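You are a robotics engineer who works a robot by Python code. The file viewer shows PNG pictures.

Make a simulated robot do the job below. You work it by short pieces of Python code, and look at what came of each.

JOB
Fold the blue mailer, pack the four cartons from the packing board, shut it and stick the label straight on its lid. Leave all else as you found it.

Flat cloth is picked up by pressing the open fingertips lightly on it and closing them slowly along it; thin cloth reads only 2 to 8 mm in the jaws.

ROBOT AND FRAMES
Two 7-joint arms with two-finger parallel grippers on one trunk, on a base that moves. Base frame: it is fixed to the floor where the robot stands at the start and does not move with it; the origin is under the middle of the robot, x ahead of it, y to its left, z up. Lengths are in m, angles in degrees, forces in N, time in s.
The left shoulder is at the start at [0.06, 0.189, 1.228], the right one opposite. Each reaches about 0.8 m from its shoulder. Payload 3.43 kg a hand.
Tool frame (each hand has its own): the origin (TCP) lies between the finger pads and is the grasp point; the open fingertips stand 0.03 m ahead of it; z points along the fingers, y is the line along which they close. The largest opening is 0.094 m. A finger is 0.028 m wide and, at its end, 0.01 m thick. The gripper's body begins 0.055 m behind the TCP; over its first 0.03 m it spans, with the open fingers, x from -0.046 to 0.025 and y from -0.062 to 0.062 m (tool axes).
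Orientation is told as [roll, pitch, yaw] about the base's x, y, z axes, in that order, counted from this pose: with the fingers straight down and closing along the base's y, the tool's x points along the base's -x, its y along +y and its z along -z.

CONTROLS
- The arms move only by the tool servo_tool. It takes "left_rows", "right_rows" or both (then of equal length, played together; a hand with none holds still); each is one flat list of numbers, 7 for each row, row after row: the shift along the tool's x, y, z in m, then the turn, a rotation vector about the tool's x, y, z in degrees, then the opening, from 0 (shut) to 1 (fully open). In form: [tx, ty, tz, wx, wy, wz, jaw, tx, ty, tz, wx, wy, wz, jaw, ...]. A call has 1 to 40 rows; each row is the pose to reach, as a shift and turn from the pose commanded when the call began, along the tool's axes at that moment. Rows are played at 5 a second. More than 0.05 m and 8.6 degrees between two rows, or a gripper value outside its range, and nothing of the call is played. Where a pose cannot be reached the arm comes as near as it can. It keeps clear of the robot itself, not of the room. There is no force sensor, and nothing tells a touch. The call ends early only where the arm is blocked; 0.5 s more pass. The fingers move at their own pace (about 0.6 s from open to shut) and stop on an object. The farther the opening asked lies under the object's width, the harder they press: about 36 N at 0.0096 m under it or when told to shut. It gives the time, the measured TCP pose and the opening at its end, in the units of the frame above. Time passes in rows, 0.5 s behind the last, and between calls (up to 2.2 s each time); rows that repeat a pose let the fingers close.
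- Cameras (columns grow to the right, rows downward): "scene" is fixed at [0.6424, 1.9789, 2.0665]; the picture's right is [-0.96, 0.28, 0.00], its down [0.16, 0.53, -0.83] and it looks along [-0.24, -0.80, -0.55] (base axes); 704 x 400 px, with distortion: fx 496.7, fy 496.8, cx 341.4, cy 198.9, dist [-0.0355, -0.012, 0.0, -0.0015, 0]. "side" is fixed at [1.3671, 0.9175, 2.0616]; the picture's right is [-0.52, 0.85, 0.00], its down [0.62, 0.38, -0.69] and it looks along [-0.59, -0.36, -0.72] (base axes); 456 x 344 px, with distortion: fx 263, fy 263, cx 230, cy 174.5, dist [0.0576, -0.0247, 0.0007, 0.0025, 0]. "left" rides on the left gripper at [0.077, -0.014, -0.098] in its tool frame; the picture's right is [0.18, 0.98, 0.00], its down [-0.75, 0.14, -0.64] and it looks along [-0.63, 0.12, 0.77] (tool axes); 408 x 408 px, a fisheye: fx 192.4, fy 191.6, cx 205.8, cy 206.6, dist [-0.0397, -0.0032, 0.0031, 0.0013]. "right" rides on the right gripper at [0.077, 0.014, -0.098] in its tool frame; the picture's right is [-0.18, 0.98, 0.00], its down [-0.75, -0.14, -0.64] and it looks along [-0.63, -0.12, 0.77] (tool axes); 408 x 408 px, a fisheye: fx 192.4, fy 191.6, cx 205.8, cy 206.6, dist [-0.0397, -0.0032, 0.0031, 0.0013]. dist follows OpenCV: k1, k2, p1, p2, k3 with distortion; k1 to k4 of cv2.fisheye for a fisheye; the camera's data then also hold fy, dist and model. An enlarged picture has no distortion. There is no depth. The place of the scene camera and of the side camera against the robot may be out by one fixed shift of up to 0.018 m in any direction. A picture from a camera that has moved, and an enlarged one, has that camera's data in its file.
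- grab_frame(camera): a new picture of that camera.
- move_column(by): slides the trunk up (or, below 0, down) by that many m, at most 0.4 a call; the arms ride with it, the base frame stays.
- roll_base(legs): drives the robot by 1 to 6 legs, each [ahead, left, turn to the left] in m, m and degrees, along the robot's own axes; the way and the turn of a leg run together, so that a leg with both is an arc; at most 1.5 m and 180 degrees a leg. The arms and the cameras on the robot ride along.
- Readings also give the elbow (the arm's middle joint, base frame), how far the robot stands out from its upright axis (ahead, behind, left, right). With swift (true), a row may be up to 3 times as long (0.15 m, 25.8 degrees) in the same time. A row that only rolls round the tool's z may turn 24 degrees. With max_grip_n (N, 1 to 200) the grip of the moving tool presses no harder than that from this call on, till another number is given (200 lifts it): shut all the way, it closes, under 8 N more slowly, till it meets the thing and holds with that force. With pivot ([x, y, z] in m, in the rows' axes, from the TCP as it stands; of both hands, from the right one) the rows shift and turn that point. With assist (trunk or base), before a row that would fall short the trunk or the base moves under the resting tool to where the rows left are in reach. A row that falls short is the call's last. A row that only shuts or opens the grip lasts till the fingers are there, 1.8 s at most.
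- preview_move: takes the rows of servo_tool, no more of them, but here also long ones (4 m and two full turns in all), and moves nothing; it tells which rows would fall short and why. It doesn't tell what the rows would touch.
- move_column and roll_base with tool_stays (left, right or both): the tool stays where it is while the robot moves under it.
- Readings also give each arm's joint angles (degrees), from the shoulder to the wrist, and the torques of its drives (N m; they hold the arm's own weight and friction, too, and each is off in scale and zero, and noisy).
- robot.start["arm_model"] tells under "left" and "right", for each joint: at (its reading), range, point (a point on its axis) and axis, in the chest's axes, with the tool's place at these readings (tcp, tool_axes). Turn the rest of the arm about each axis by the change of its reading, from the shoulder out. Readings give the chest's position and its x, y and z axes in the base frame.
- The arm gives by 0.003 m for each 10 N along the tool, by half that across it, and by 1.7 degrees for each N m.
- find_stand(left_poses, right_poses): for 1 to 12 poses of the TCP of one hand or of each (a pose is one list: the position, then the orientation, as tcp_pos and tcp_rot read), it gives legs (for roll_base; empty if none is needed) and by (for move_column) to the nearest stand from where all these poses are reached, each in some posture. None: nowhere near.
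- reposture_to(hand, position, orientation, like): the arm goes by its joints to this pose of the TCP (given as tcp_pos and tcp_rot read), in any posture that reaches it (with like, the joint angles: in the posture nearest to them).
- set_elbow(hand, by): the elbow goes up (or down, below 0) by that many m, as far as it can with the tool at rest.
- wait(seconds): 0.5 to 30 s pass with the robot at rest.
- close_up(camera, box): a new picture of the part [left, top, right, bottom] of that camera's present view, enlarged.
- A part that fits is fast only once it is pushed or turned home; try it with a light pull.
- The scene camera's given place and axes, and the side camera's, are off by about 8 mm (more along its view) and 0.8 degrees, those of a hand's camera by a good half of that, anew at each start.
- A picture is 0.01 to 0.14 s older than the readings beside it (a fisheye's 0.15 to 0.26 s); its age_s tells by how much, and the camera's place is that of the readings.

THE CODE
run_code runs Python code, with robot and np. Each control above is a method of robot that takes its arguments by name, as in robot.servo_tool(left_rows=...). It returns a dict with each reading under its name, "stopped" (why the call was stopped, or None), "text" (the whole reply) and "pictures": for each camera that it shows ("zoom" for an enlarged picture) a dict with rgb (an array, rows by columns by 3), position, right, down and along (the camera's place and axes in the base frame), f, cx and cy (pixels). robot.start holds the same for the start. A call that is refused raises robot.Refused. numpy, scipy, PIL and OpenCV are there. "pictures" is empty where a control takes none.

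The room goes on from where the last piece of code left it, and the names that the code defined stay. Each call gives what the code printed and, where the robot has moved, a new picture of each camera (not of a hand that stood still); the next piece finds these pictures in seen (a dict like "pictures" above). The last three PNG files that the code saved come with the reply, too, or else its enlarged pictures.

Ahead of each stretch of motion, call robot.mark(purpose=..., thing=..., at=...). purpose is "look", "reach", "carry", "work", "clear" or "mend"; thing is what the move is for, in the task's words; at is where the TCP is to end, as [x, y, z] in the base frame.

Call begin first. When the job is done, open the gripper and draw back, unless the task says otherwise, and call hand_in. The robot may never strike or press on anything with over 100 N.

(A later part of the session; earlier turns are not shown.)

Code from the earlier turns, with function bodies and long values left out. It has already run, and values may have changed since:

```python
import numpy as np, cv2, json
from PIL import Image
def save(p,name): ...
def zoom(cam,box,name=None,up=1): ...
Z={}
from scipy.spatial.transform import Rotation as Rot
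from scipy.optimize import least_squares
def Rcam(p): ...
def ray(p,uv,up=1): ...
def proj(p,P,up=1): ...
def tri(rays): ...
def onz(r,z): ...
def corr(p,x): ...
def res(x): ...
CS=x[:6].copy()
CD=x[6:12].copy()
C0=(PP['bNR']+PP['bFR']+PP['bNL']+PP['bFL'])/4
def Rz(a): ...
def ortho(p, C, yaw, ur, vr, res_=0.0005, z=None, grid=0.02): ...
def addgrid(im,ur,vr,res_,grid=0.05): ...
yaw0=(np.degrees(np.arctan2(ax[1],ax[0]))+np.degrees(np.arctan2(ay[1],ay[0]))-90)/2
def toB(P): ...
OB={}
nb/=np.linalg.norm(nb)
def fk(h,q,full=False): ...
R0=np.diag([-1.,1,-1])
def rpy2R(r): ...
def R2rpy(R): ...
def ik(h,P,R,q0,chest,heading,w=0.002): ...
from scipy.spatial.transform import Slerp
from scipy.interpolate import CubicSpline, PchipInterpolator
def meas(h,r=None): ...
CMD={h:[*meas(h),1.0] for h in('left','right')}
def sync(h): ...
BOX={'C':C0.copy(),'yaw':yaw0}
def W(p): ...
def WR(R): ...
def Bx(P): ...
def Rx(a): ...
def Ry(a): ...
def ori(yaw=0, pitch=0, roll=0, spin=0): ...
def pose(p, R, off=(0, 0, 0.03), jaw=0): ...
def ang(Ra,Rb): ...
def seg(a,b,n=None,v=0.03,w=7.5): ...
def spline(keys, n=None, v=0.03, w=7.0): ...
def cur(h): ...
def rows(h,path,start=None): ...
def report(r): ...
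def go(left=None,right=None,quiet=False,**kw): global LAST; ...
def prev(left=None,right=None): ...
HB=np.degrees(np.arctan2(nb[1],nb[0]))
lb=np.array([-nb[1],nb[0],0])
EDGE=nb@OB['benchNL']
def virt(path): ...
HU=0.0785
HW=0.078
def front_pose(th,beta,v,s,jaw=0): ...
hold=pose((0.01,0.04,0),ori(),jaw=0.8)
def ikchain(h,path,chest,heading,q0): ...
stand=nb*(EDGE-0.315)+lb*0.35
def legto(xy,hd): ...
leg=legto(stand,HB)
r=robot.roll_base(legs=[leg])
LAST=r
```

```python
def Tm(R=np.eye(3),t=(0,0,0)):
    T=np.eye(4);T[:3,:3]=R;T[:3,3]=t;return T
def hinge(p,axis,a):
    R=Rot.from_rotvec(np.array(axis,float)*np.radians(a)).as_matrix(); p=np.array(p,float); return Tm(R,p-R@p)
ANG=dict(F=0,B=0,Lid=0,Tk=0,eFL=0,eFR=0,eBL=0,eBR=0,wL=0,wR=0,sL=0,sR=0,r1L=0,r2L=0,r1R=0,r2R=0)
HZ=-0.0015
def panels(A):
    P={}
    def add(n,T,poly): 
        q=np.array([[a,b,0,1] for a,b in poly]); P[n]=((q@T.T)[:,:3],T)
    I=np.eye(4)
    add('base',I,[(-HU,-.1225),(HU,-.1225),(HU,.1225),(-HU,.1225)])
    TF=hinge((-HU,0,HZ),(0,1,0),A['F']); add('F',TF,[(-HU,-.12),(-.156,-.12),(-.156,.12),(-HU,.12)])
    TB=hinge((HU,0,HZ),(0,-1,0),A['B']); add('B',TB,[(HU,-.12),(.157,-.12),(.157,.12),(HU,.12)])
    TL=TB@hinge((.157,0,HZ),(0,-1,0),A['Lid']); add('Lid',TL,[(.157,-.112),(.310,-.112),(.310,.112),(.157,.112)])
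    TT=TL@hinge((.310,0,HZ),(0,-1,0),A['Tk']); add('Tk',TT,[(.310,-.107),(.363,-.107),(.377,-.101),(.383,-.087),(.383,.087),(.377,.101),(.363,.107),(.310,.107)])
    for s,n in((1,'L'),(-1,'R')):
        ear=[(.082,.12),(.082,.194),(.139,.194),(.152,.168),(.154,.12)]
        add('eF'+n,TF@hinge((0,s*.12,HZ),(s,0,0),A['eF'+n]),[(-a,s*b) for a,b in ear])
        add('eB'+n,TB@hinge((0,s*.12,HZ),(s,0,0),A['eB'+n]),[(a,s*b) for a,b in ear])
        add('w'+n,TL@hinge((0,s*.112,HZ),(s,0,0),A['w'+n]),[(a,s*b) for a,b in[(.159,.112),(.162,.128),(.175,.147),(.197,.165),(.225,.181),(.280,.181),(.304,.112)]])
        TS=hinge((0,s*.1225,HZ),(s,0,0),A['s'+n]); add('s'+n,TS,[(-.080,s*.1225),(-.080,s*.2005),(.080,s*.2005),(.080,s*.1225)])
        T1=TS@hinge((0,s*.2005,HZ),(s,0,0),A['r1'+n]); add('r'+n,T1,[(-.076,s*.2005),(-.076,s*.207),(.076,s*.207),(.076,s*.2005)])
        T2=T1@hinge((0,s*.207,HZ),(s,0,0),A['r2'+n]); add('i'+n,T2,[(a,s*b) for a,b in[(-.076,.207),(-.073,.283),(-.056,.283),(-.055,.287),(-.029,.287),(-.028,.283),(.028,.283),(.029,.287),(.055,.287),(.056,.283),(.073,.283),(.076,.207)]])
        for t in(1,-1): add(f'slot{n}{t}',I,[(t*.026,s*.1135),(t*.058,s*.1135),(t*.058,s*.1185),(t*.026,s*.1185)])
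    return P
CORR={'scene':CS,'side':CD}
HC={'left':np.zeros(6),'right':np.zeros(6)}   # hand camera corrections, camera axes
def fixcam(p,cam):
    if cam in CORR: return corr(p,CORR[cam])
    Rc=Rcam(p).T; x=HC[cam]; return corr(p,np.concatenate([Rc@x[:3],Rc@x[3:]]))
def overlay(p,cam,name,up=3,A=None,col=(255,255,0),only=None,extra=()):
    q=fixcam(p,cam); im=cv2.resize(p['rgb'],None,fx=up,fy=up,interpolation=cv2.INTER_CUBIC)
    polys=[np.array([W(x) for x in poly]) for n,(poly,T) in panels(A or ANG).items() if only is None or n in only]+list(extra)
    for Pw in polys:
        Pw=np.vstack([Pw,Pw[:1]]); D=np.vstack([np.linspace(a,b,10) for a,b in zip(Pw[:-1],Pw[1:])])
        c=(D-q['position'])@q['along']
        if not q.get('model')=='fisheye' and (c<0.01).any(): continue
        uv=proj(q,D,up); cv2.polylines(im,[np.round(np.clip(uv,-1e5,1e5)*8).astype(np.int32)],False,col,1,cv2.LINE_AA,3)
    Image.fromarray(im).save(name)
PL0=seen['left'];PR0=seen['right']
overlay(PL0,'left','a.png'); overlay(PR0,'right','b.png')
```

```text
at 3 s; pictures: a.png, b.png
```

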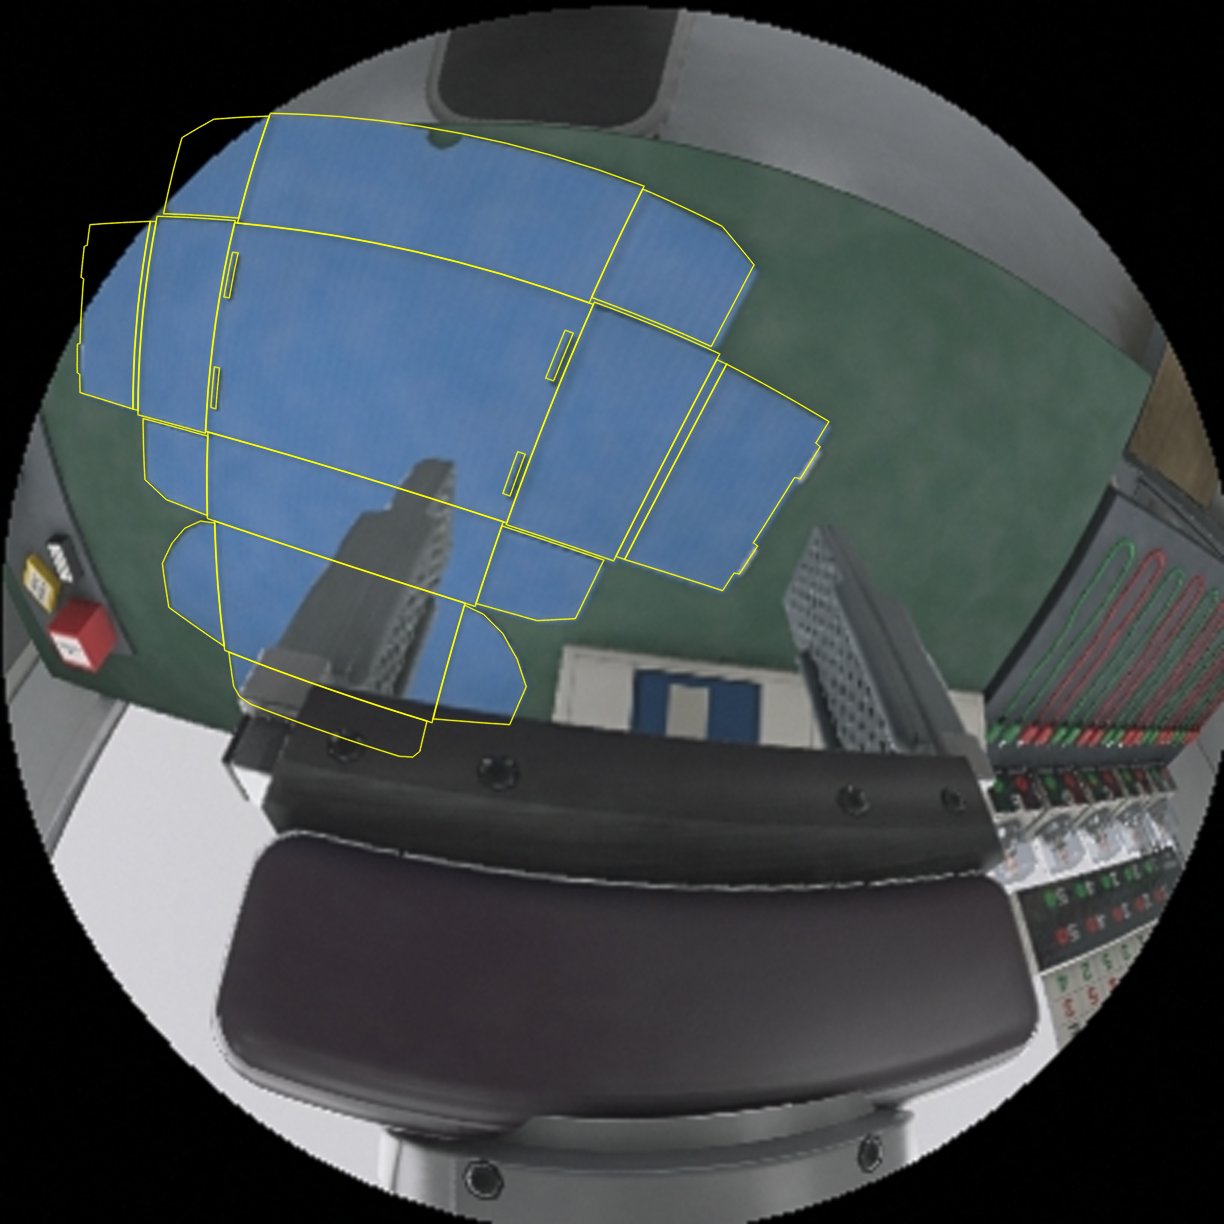

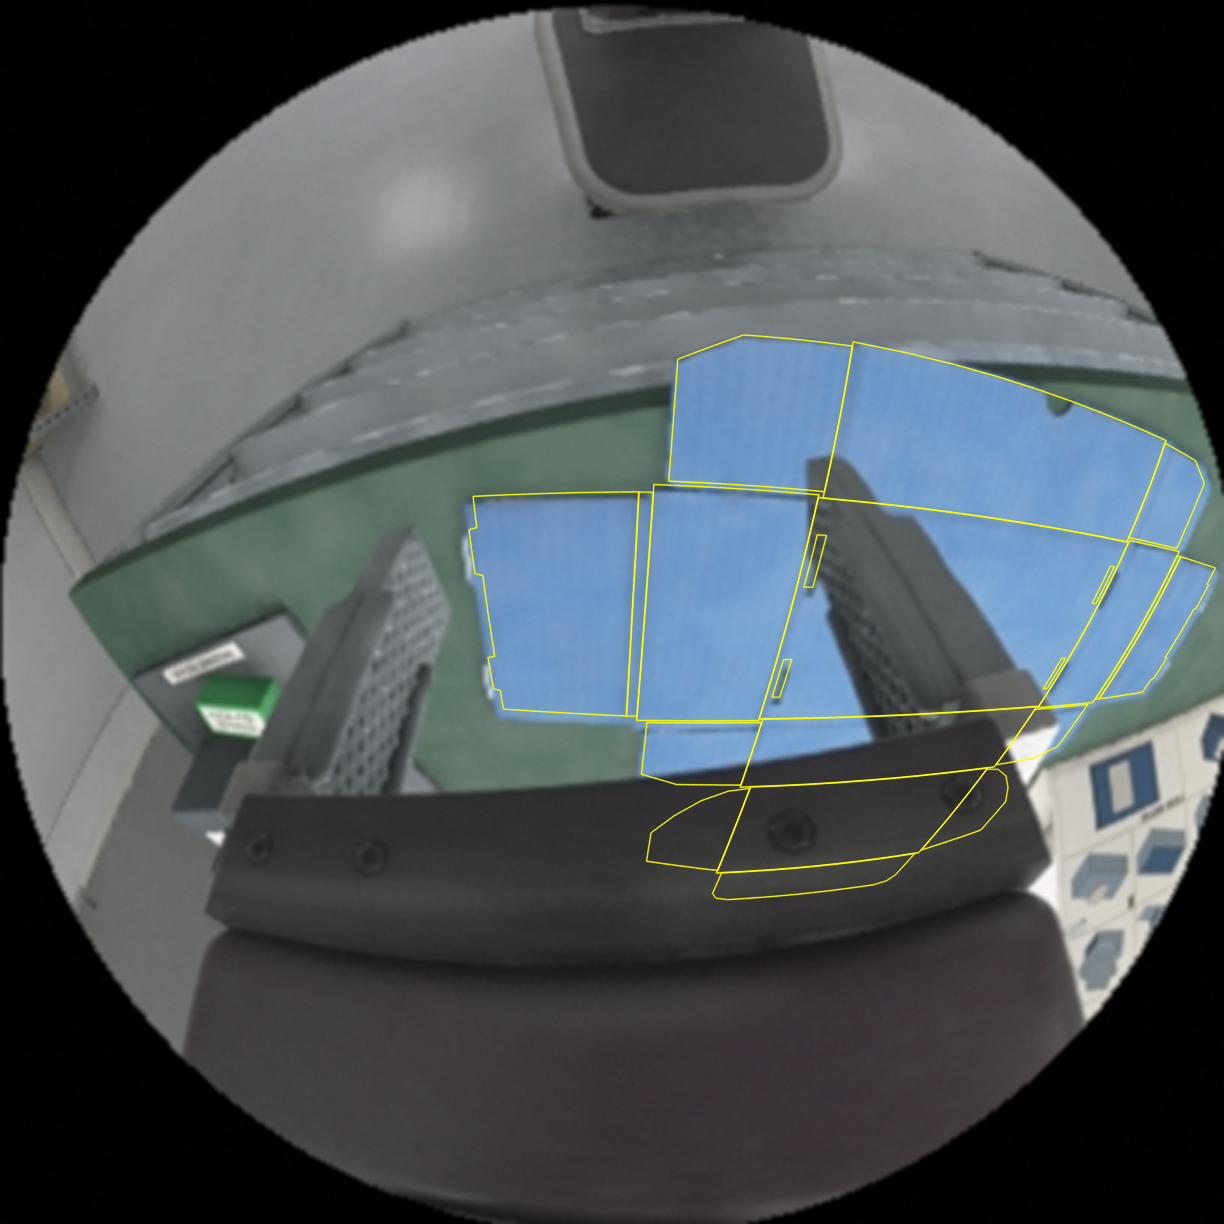

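```python
SHOTS=[('left',robot.start['pictures']['left']),('right',robot.start['pictures']['right']),('left',PL0),('right',PR0)]
hold_up=pose((0.015,0.05,0.015),ori(),jaw=0.8)
pl=spline([cur('left'),pose((0.02,0.07,0.07),ori(),jaw=0.85),hold_up])
pre=pose((-0.170,-0.10,-0.028),ori(0,15),(-0.014,0,0.03),0)
pr=spline([cur('right'),pose((-0.168,-0.135,0.04),ori(4,10),(-0.014,0,0.03),0.3),pre],v=0.025)
print(len(pl),len(pr),prev(pl,pr))
test=[front_pose(th,15,-0.10,0.025) for th in(0,30,60,90,105,120,130)]
print(prev([hold_up]*7,test))
```

```text
8 9 right hand would fall short: row 4, 5, 6, 7, 8, 9 (row 4: the arm would meet the robot's body; short by 0.025 m and 3.0 degrees; another posture of the arm reaches the last pose; with assist the robot looks for a place from which the rows are in reach)
every row is in reach
at 3 s; pictures: scene, side
```

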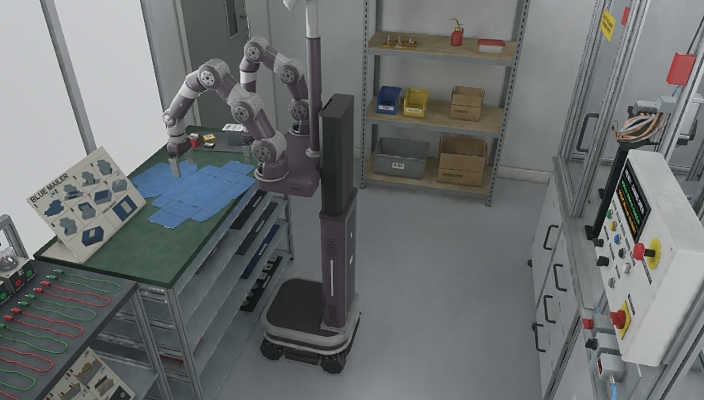

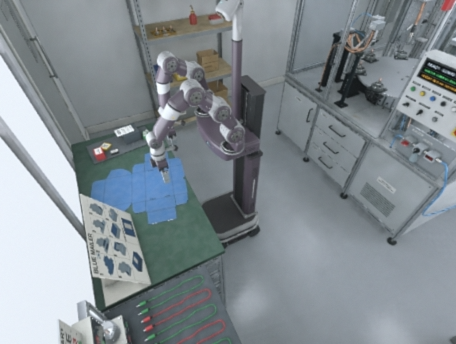

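```python
for b in(12,10):
    pre=pose((-0.160,-0.10,-0.028),ori(0,b),(-0.014,0,0.03),0)
    pr=spline([cur('right'),pose((-0.158,-0.125,0.035),ori(3,0),(-0.014,0,0.03),0.3),pose((-0.166,-0.103,0.004),ori(0,3),(-0.014,0,0.03),0.1),pre],v=0.025)
    print(b,len(pl),len(pr),prev(pl,pr))
    print(prev(pl+[hold_up]*8,pr+[front_pose(th,b,-0.10,0.025) for th in(0,10,20,30,60,90,120)]))
```

```text
12 8 9 every row is in reach
every row is in reach
10 8 9 every row is in reach
every row is in reach
at 3 s; pictures: scene, side
```

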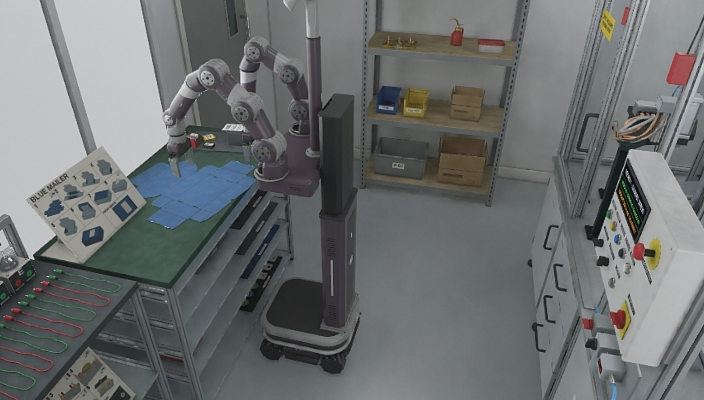

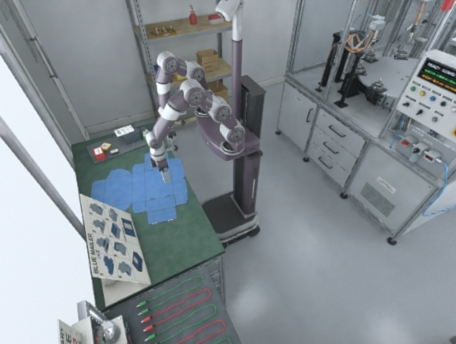

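```python
BETA=12
pre=pose((-0.160,-0.10,-0.028),ori(0,BETA),(-0.014,0,0.03),0)
pr=spline([cur('right'),pose((-0.158,-0.125,0.035),ori(3,0),(-0.014,0,0.03),0.3),pose((-0.166,-0.103,0.004),ori(0,3),(-0.014,0,0.03),0.1),pre],v=0.025)
def mark(purpose,thing,p): robot.mark(purpose=purpose,thing=thing,at=[round(float(x),4) for x in p[0]])
mark('reach','blue mailer (floor and front wall)',pre)
r=go(pl,pr)
```

```text
left tip(B) [0.0156 0.0495 0.0165] err mm [ 0.6 -0.6  1.5] deg 0.3 gap 0.0753 q [-15.5, 58.9, 7.7, 86.5, 0.0, 26.9, 3.5] tq [0.12, -15.49, -7.64, -2.16, 0.04, 0.06, -0.24]
right tip(B) [-0.1742 -0.0995 -0.029 ] err mm [-0.5  0.4  1.9] deg 0.4 gap 0.0 q [-44.2, 38.3, 45.6, 109.1, 27.4, -22.2, 30.4] tq [-0.15, -10.83, -5.2, 0.8, -0.06, -0.23, 0.05]
t 5.8 stopped None chest [0.2901, 0.2317, 1.2279] [0.2876, 0.2308, -32.0]
at 6 s; pictures: scene, right, left, side
```

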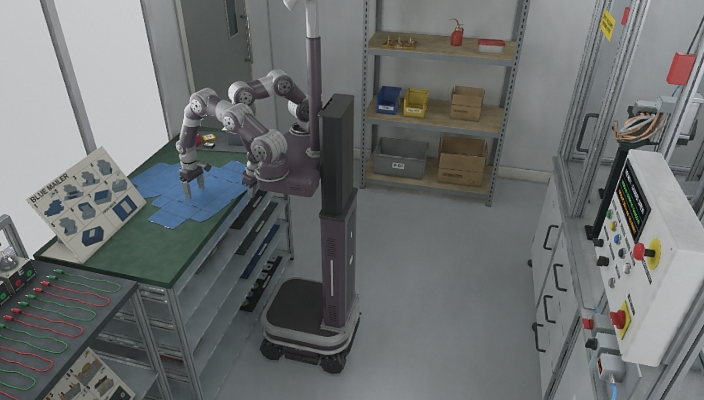

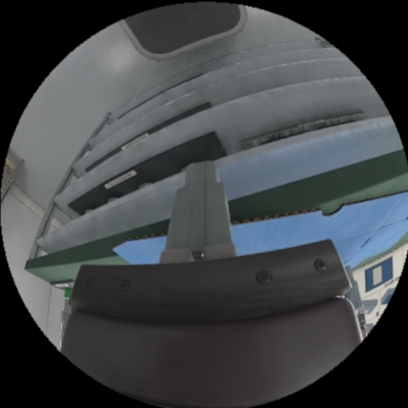

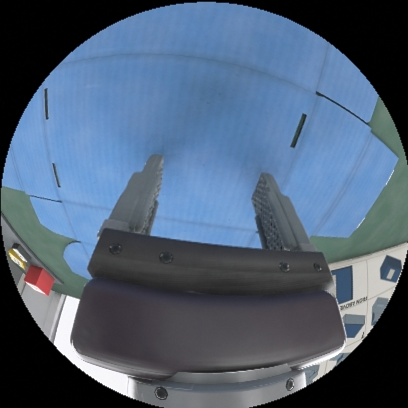

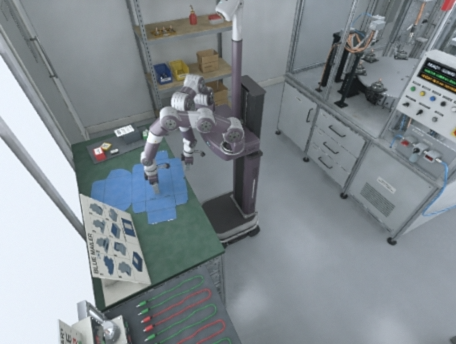

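```python
SHOTS+=[('left',seen['left']),('right',seen['right'])]
from scipy.ndimage import map_coordinates
half=[(-.156,.015),(-.156,.12),(-.152,.168),(-.139,.194),(-.085,.194),None,(-.076,.212),(-.073,.283),(-.058,.283),None,(-.026,.283),(.026,.283),None,(.058,.283),(.073,.283),(.076,.212),None,(.085,.194),(.139,.194),(.152,.168),None,(.225,.181),(.280,.181),(.302,.118),None,(.315,.107),(.36,.107),None,(.383,.085),(.383,0)]
EP=[];EN=[]
for a,b in zip(half[:-1],half[1:]):
    if a is None or b is None: continue
    a=np.array(a);b=np.array(b);L=np.linalg.norm(b-a);t=(b-a)/L;n=np.array([-t[1],t[0]])
    for s_ in np.arange(0.004,L-0.003,0.005):
        for sg in(1,-1): EP.append([*( (a+t*s_)*[1,sg]),0]); EN.append([*(n*[1,sg]),0])
EP=np.array(EP);EN=np.array(EN)
def blue(rgb):
    f=rgb.astype(float); return (f[...,2]-f[...,1]*0.75-f[...,0]*0.25)
def edges(cam,p):
    q=fixcam(p,cam); Pw=np.array([W(x) for x in EP]); Nw=EN@Rz(BOX['yaw']).T
    a=proj(q,Pw); b=proj(q,Pw+0.001*Nw); T=np.cross([0,0,1],Nw); c=proj(q,Pw+0.001*T)-a
    n=np.stack([-c[:,1],c[:,0]],1); n/=np.linalg.norm(n,axis=1)[:,None]; n*=np.sign((n*(b-a)).sum(1))[:,None]
    Bm=blue(p['rgb']); G=p['rgb'][...,1].astype(float)-p['rgb'][...,0]; Y=p['rgb'][...,2].astype(float); out=[]
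    ss=np.arange(-6,6.01,0.25); H,Wd=Bm.shape
    for i in range(len(a)):
        xy=a[i]+ss[:,None]*n[i]
        if xy.min()<1 or xy[:,0].max()>Wd-2 or xy[:,1].max()>H-2: continue
        pr_=map_coordinates(Bm,[xy[:,1],xy[:,0]],order=1); g=map_coordinates(G,[xy[-1:,1],xy[-1:,0]],order=1)[0]
        hi=pr_[:4].mean(); lo=pr_[-4:].mean()
        if hi<30 or lo>8 or g<10: continue
        y=map_coordinates(Y,[xy[:,1],xy[:,0]],order=1); gr=-np.gradient(y); k=np.argmax(gr); w=np.clip(gr-gr[k]*0.5,0,None); s0=(w*ss).sum()/w.sum()
        out.append((i,a[i]+s0*n[i],n[i]))
    return out
ALL=SHOTS+[('scene',Z['s_blank']),('side',Z['d_blank'])]
for it in range(2):
    E=[edges(c,p) for c,p in ALL]; print([len(e) for e in E])
    def res(x):
        C=x[:3];yw=x[3];sc=x[4]; cc={'left':x[5:11],'right':x[11:17],'scene':x[17:23],'side':x[23:29]}; r=[]
        for j,((cam,p),e) in enumerate(zip(ALL,E)):
            nz=x[29+6*j:35+6*j]
            if cam in('left','right'):
                Rc=Rcam(p).T; q=corr(p,np.concatenate([Rc@cc[cam][:3],Rc@cc[cam][3:]])+nz)
            else: q=corr(p,cc[cam])
            r+=list(nz[:3]/0.0007)+list(nz[3:]/np.radians(0.12))
            if not e: continue
            I=[k[0] for k in e]; uv=proj(q,(EP[I]*sc)@Rz(yw).T+C)
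            r+=list(((uv-np.array([k[1] for k in e]))*np.array([k[2] for k in e])).sum(1)/1.0)
        for cam in cc:
            s_=0.55 if cam in HC else 1.3
            r+=list(cc[cam][:3]/(0.0025 if cam in HC else 0.009))+list(cc[cam][3:]/np.radians(0.5*s_))
        return np.array(r)
    x0=np.zeros(29+6*len(ALL)); x0[:3]=BOX['C'];x0[3]=BOX['yaw'];x0[4]=1
    s=least_squares(res,x0,loss='soft_l1',x_scale='jac'); x=s.x
    print(s.cost,x[:5],np.sqrt(np.diag(np.linalg.inv(s.jac.T@s.jac)))[:5]); print(x[5:29].reshape(4,6))
    BOX['C']=x[:3].copy();BOX['yaw']=x[3];HC['left']=x[5:11];HC['right']=x[11:17];CORR['scene']=x[17:23];CORR['side']=x[23:29]
overlay(seen['left'],'left','a.png'); overlay(seen['right'],'right','b.png')
```

```text
[132, 56, 160, 143, 86, 26, 245, 207]
57.87560064580897 [  0.7011   0.0019   0.865  -44.1774   1.0013] [0.0016 0.0015 0.0024 0.1402 0.0027]
[[-0.0023  0.0021 -0.0015 -0.0014  0.0001 -0.0042]
 [ 0.0018 -0.0006  0.0084 -0.0039  0.0017 -0.0001]
 [ 0.0023  0.0035 -0.0016 -0.0012 -0.0022  0.0007]
 [ 0.0033  0.0027 -0.0013  0.0027 -0.0095 -0.0006]]
[131, 56, 159, 137, 86, 43, 247, 207]
42.7542004930511 [  0.7001   0.0024   0.8653 -44.1733   1.0002] [0.0015 0.0015 0.0025 0.1404 0.0026]
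[[-0.0022  0.0014 -0.002  -0.0018  0.0002 -0.0042]
 [ 0.0022 -0.0005  0.0078 -0.0017  0.0024  0.0008]
 [ 0.0013  0.0019 -0.0025 -0.0012 -0.0022  0.0007]
 [ 0.0018  0.0023 -0.0022  0.0028 -0.0095 -0.0006]]
at 6 s; pictures: a.png, b.png
```

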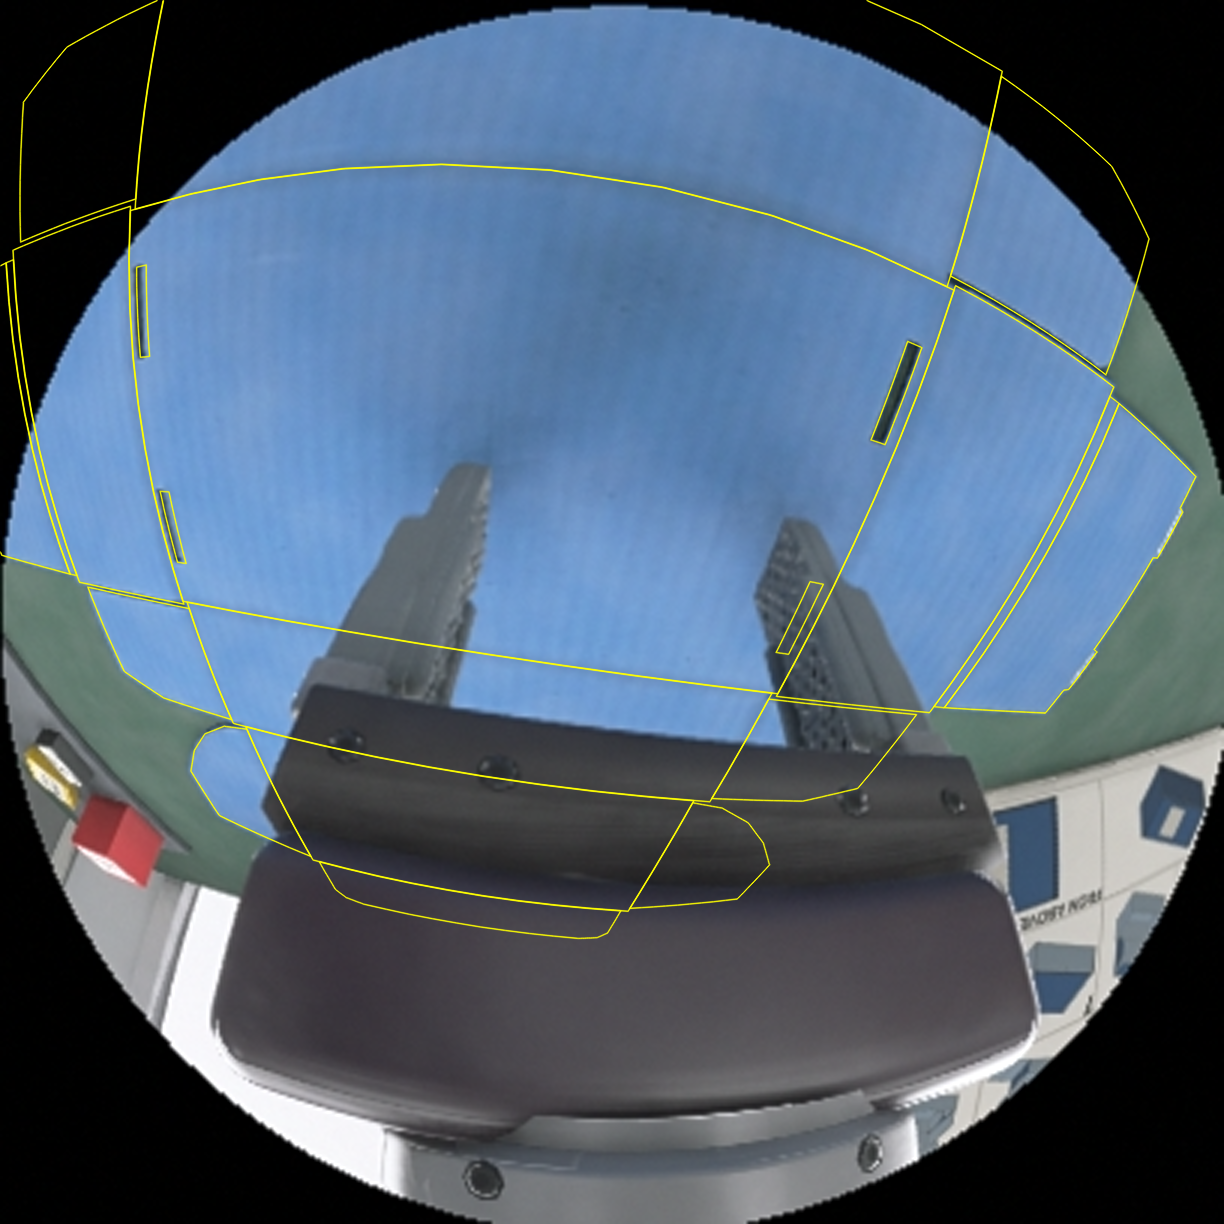

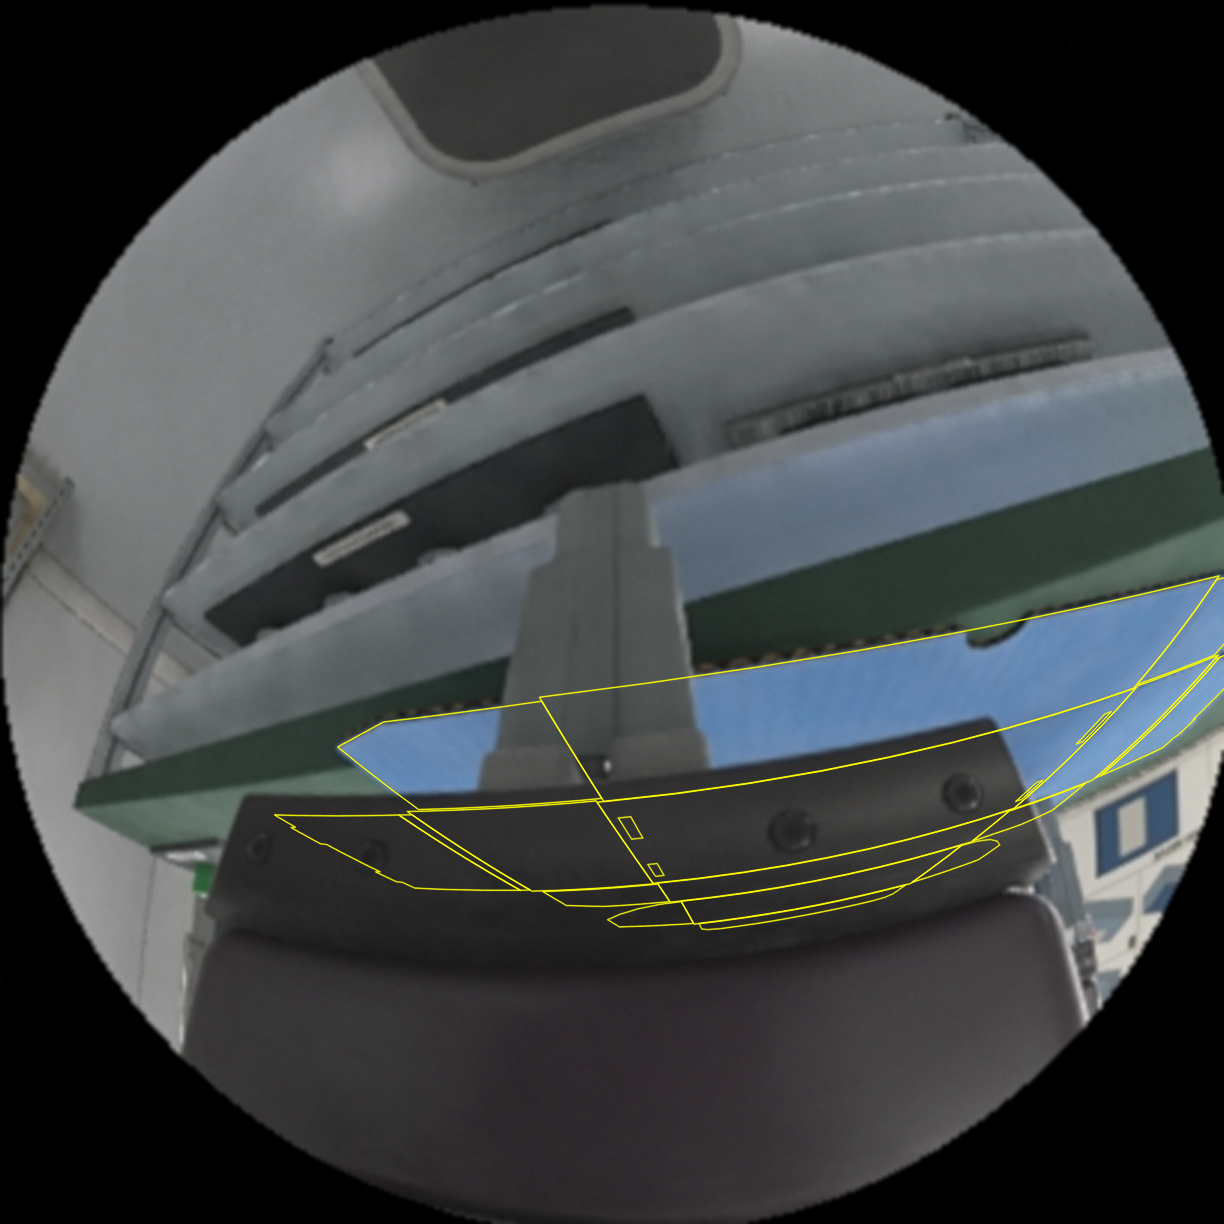

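```python
hold=pose((0.015,0.05,-0.0055),ori(),jaw=0.8)
pl=seg(cur('left'),pose((0.015,0.05,0.002),ori(),jaw=0.8),2)+seg(pose((0.015,0.05,0.002),ori(),jaw=0.8),hold,2)
s0=front_pose(0,BETA,-0.10,0.027); s0=(s0[0]-Rz(BOX['yaw'])@np.array([0.0015,0,0]),s0[1],0)
mark('work','blue mailer: hold the floor',hold)
r=go(pl,seg(cur('right'),s0,4))
print(r['left_tcp_pos'],CMD['left'][0])
```

```text
left tip(B) [ 0.0135  0.0502 -0.0018] err mm [-1.4  0.1  3.7] deg 0.2 gap 0.0753 q [-15.6, 61.6, 7.9, 84.3, -0.1, 26.2, 3.7] tq [-0.1, -14.31, -6.85, -2.31, 0.14, 0.0, -0.28]
right tip(B) [-0.1664 -0.1    -0.0308] err mm [-0.3 -0.2  1.5] deg 0.4 gap 0.0 q [-41.7, 38.6, 44.7, 108.8, 27.2, -21.5, 28.0] tq [-0.12, -10.12, -5.79, 0.4, 0.06, -0.14, -0.01]
t 7.0 stopped None chest [0.2899, 0.2312, 1.2294] [0.2876, 0.2308, -32.0]
[0.7448, 0.0289, 0.8935] [0.7457 0.0278 0.8898]
at 7 s; pictures: scene, right, left, side
```

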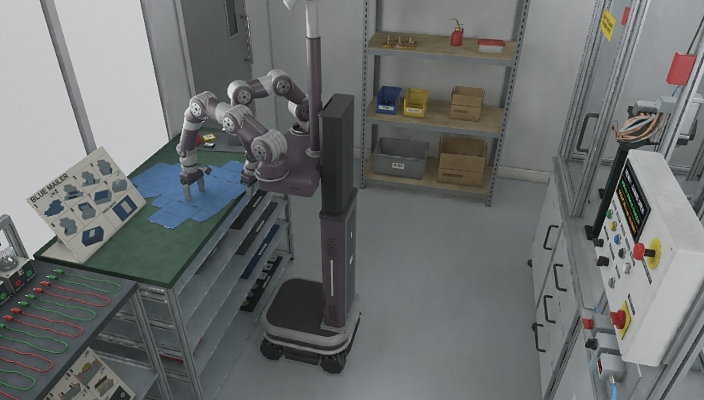

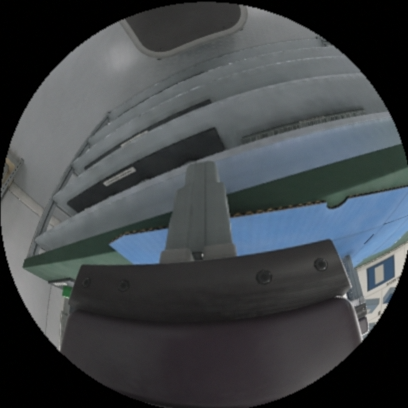

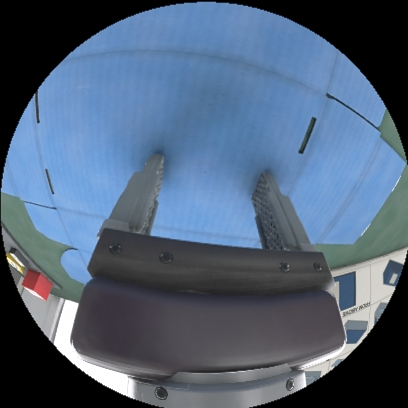

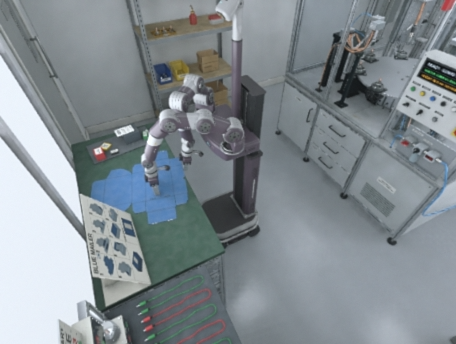

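```python
for h in CMD: CMD[h][0]=CMD[h][0]+np.array([0,0,0.0015])
BOX['C'][2]=0.8638
hold=pose((0.015,0.05,-0.005),ori(),jaw=0.8)
def push(p,du): return (p[0]+Rz(BOX['yaw'])@np.array(du,float),p[1],p[2])
pr=[push(front_pose(0,BETA,-0.10,0.027),(0.001,0,0))]
for th in(4,10,17,25,33,41,49,57,65,73,81,89,96,102,107,110):
    s_=np.interp(th,[0,40,78,110],[0.027,0.027,0.029,0.024]); i_=np.interp(th,[0,30,60],[0.0015,0.0015,0])
    pr.append(push(front_pose(th,BETA,-0.10,s_),(i_,0,0)))
print(prev([hold],pr))
mark('work','blue mailer: fold the front wall up',pr[-1])
r=go([hold],pr)
```

```text
every row is in reach
left tip(B) [ 0.0161  0.0487 -0.0017] err mm [ 1.  -1.3  3.3] deg 0.2 gap 0.0753 q [-15.7, 61.7, 7.9, 84.2, -0.1, 25.9, 3.6] tq [0.26, -10.55, -4.9, -0.07, 0.0, 0.28, -0.35]
right tip(B) [-0.0754 -0.1003  0.0463] err mm [-0.3 -0.4 -0.6] deg 0.4 gap 0.0 q [-27.5, 39.8, 16.3, 121.1, 48.8, -10.1, -9.0] tq [-0.11, -12.45, -6.35, -0.99, -0.13, -0.27, 0.05]
t 10.6 stopped None chest [0.2896, 0.2309, 1.2294] [0.2876, 0.2308, -32.0]
at 11 s; pictures: scene, right, side
```

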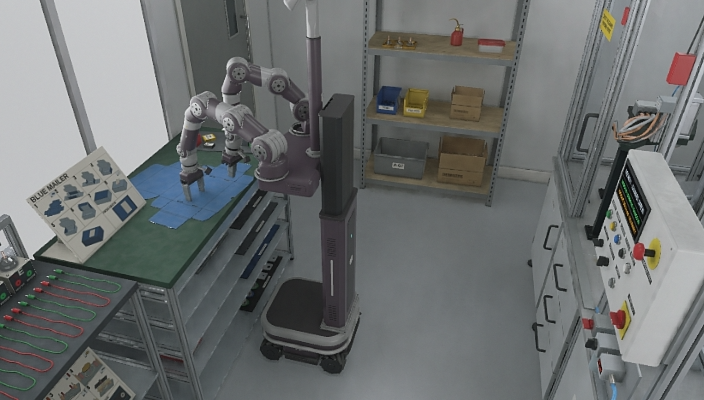

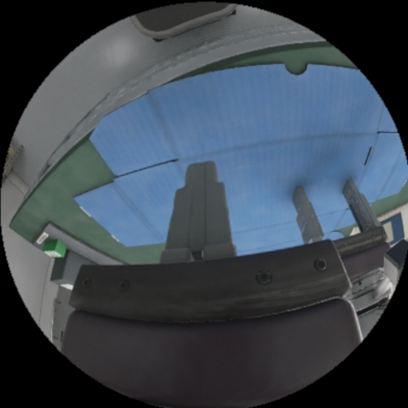

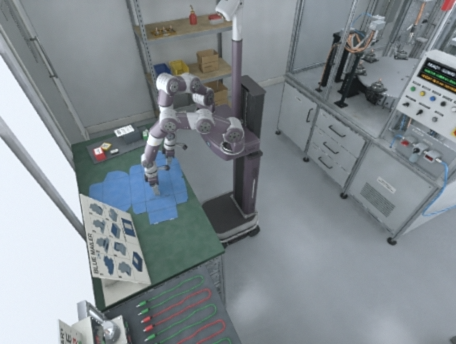

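```python
def snap(cam): return robot.grab_frame(camera=cam)['pictures'][cam]
pL=snap('left')
overlay(pL,'left','a.png'); overlay(seen['right'],'right','b.png')
p=zoom('scene',[125,150,262,232]); overlay(p,'scene','c.png',2)
```

```text
at 11 s; pictures: a.png, b.png, c.png
```

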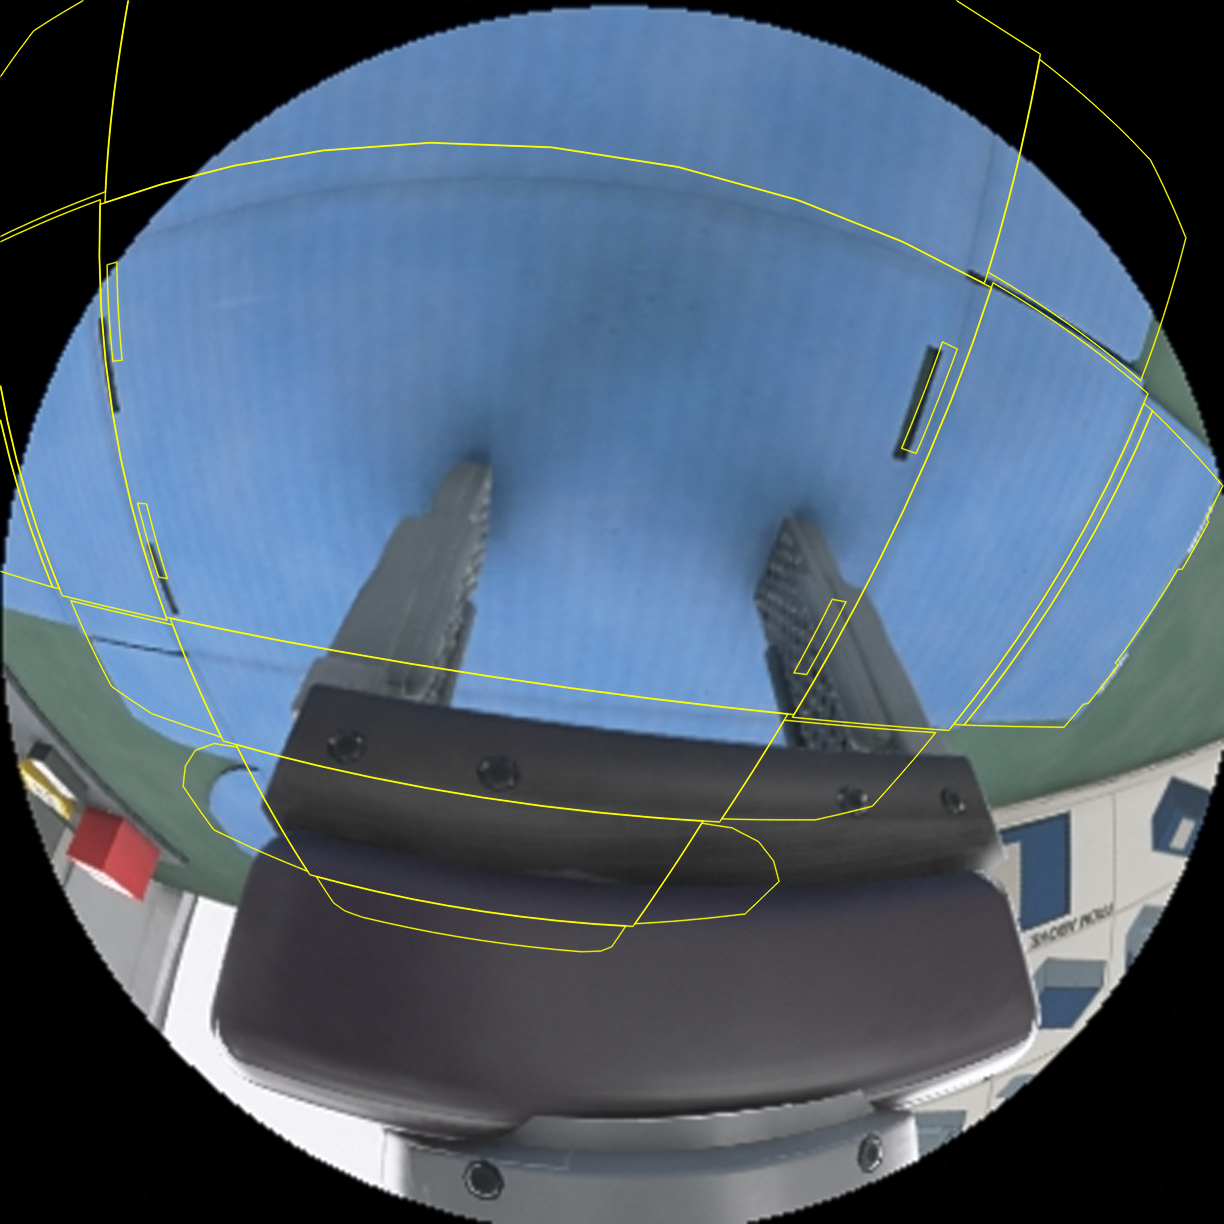

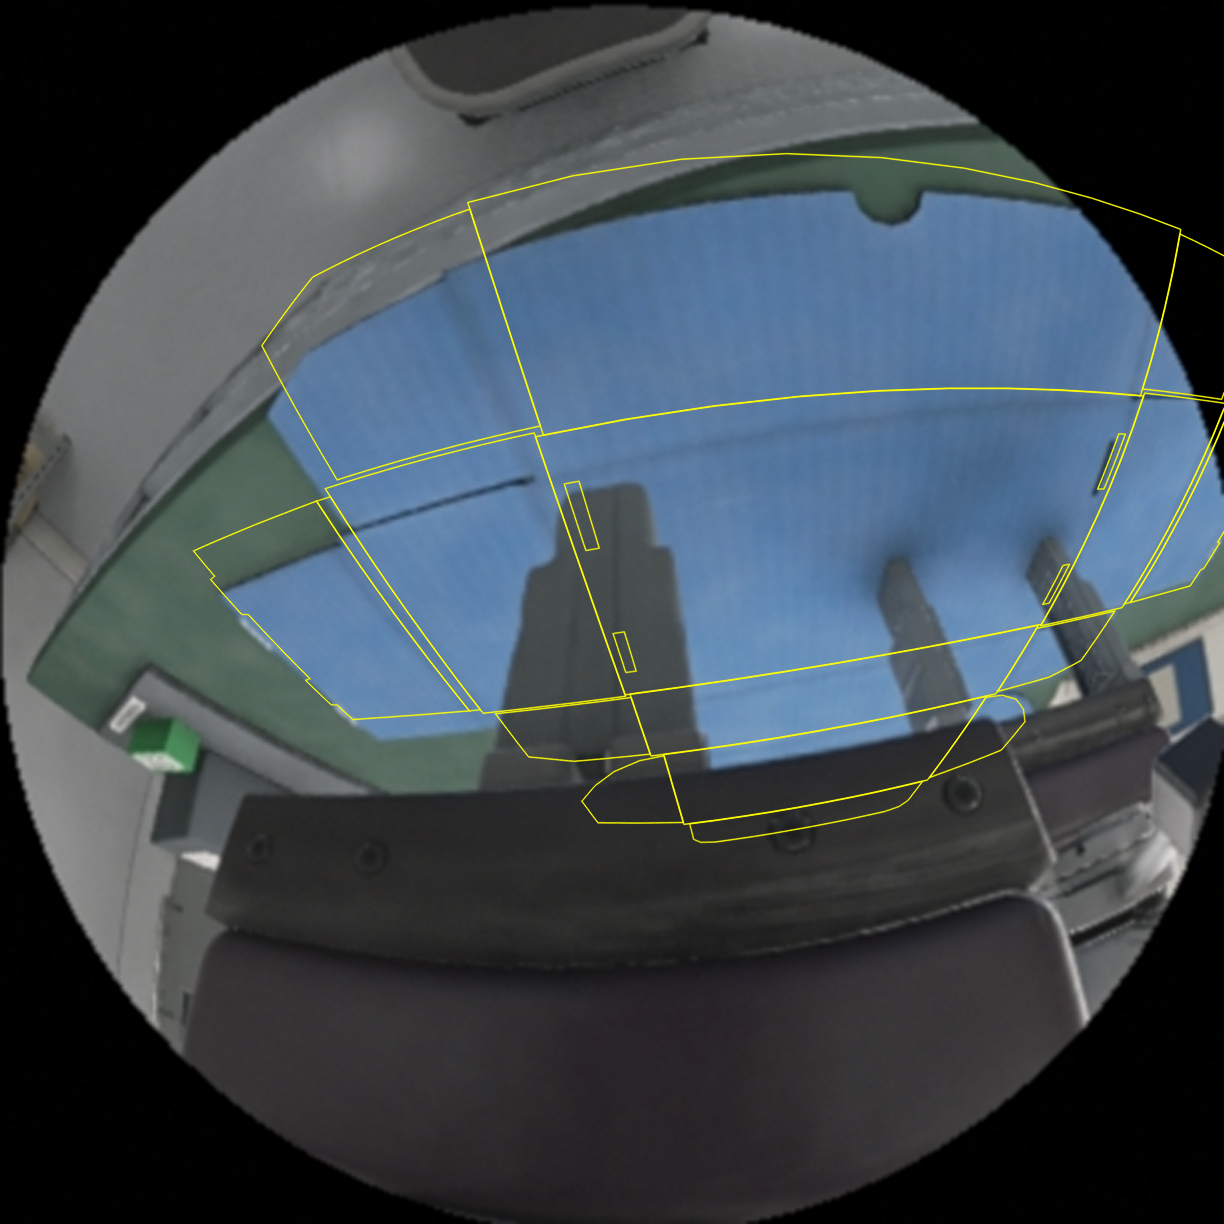

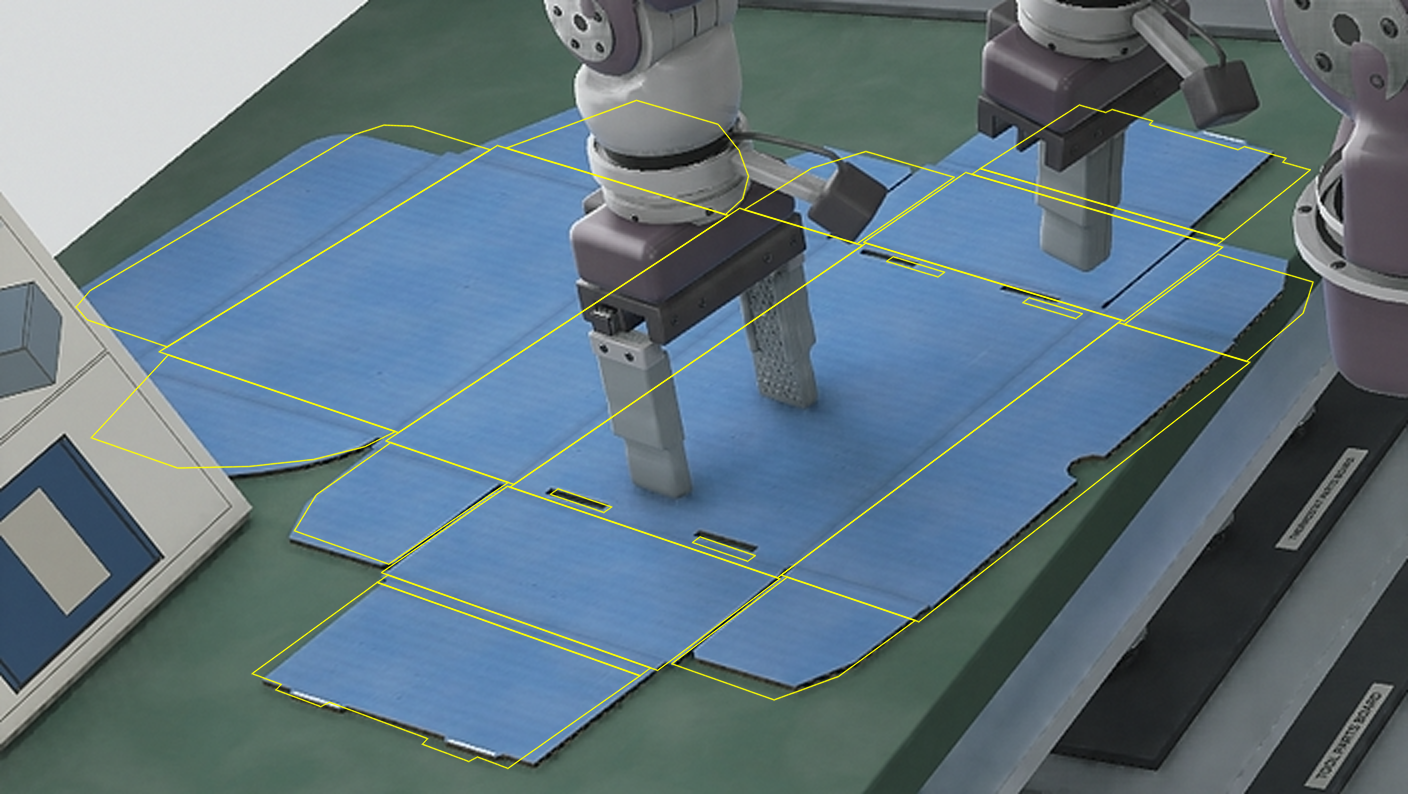

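```python
def fitflat(shots,iters=3):
    for it in range(iters):
        E=[edges(c,p) for c,p in shots]
        def res(x):
            r=[]
            for (cam,p),e in zip(shots,E):
                if not e: continue
                I=[k[0] for k in e]; uv=proj(fixcam(p,cam),EP[I]@Rz(x[2]).T+np.array([x[0],x[1],BOX['C'][2]+0.0007]))
                r+=list(((uv-np.array([k[1] for k in e]))*np.array([k[2] for k in e])).sum(1))
            return np.array(r)
        s=least_squares(res,[*BOX['C'][:2],BOX['yaw']],loss='soft_l1',x_scale=[.001,.001,.3])
        BOX['C'][:2]=s.x[:2];BOX['yaw']=s.x[2]; print([len(e) for e in E],s.x,np.sqrt(np.mean(s.fun**2)))
pv=W((0.04,0.10,0)); BOX['yaw']+=4.3; BOX['C']=pv-Rz(BOX['yaw'])@np.array([0.04,0.10,0])
sh=[('side',zoom('side',[85,142,195,228])),('scene',p),('left',pL),('right',seen['right'])]
fitflat(sh[:1]+sh[2:]); fitflat(sh)
overlay(p,'scene','c.png',2)
print('normal,lateral',nb@BOX['C']-EDGE,lb@BOX['C'])
# bench edge from the right hand camera
q=fixcam(SHOTS[-1][1],'right')
for uv in((1200,533),(1030,600),(330,778)):
    P=onz(ray(q,uv,3),0.8608); print(nb@P-EDGE,lb@P)
q=fixcam(PL0,'left')
for uv in((600,124),(800,172),(1000,268)):
    P=onz(ray(q,uv,3),0.8608); print(nb@P-EDGE,lb@P)
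print(Bx(CMD['left'][0]))
```

```text
[166, 69, 82] [  0.7053  -0.0052 -40.5519] 0.5080267109325256
[163, 71, 82] [  0.7053  -0.0053 -40.5515] 0.5077055500299855
[164, 71, 82] [  0.7053  -0.0052 -40.5526] 0.5102988522596736
[164, 224, 71, 82] [  0.7054  -0.0053 -40.6011] 0.531598724052352
[164, 223, 71, 82] [  0.7054  -0.0053 -40.602 ] 0.5127766303370946
[164, 223, 71, 82] [  0.7054  -0.0053 -40.602 ] 0.5129006594529572
normal,lateral 0.17052372152685263 0.3622884499869009
0.010561512318741029 0.49457237526811854
0.011513578491709586 0.4165243041913904
0.009882047799969929 0.17212090706663546
-0.0011718819662817626 0.48582372894264675
0.0006723059855393565 0.5984390610811566
0.004348287763135894 0.7454182275117447
[0.0091 0.0514 0.025 ]
at 11 s; pictures: c.png
```

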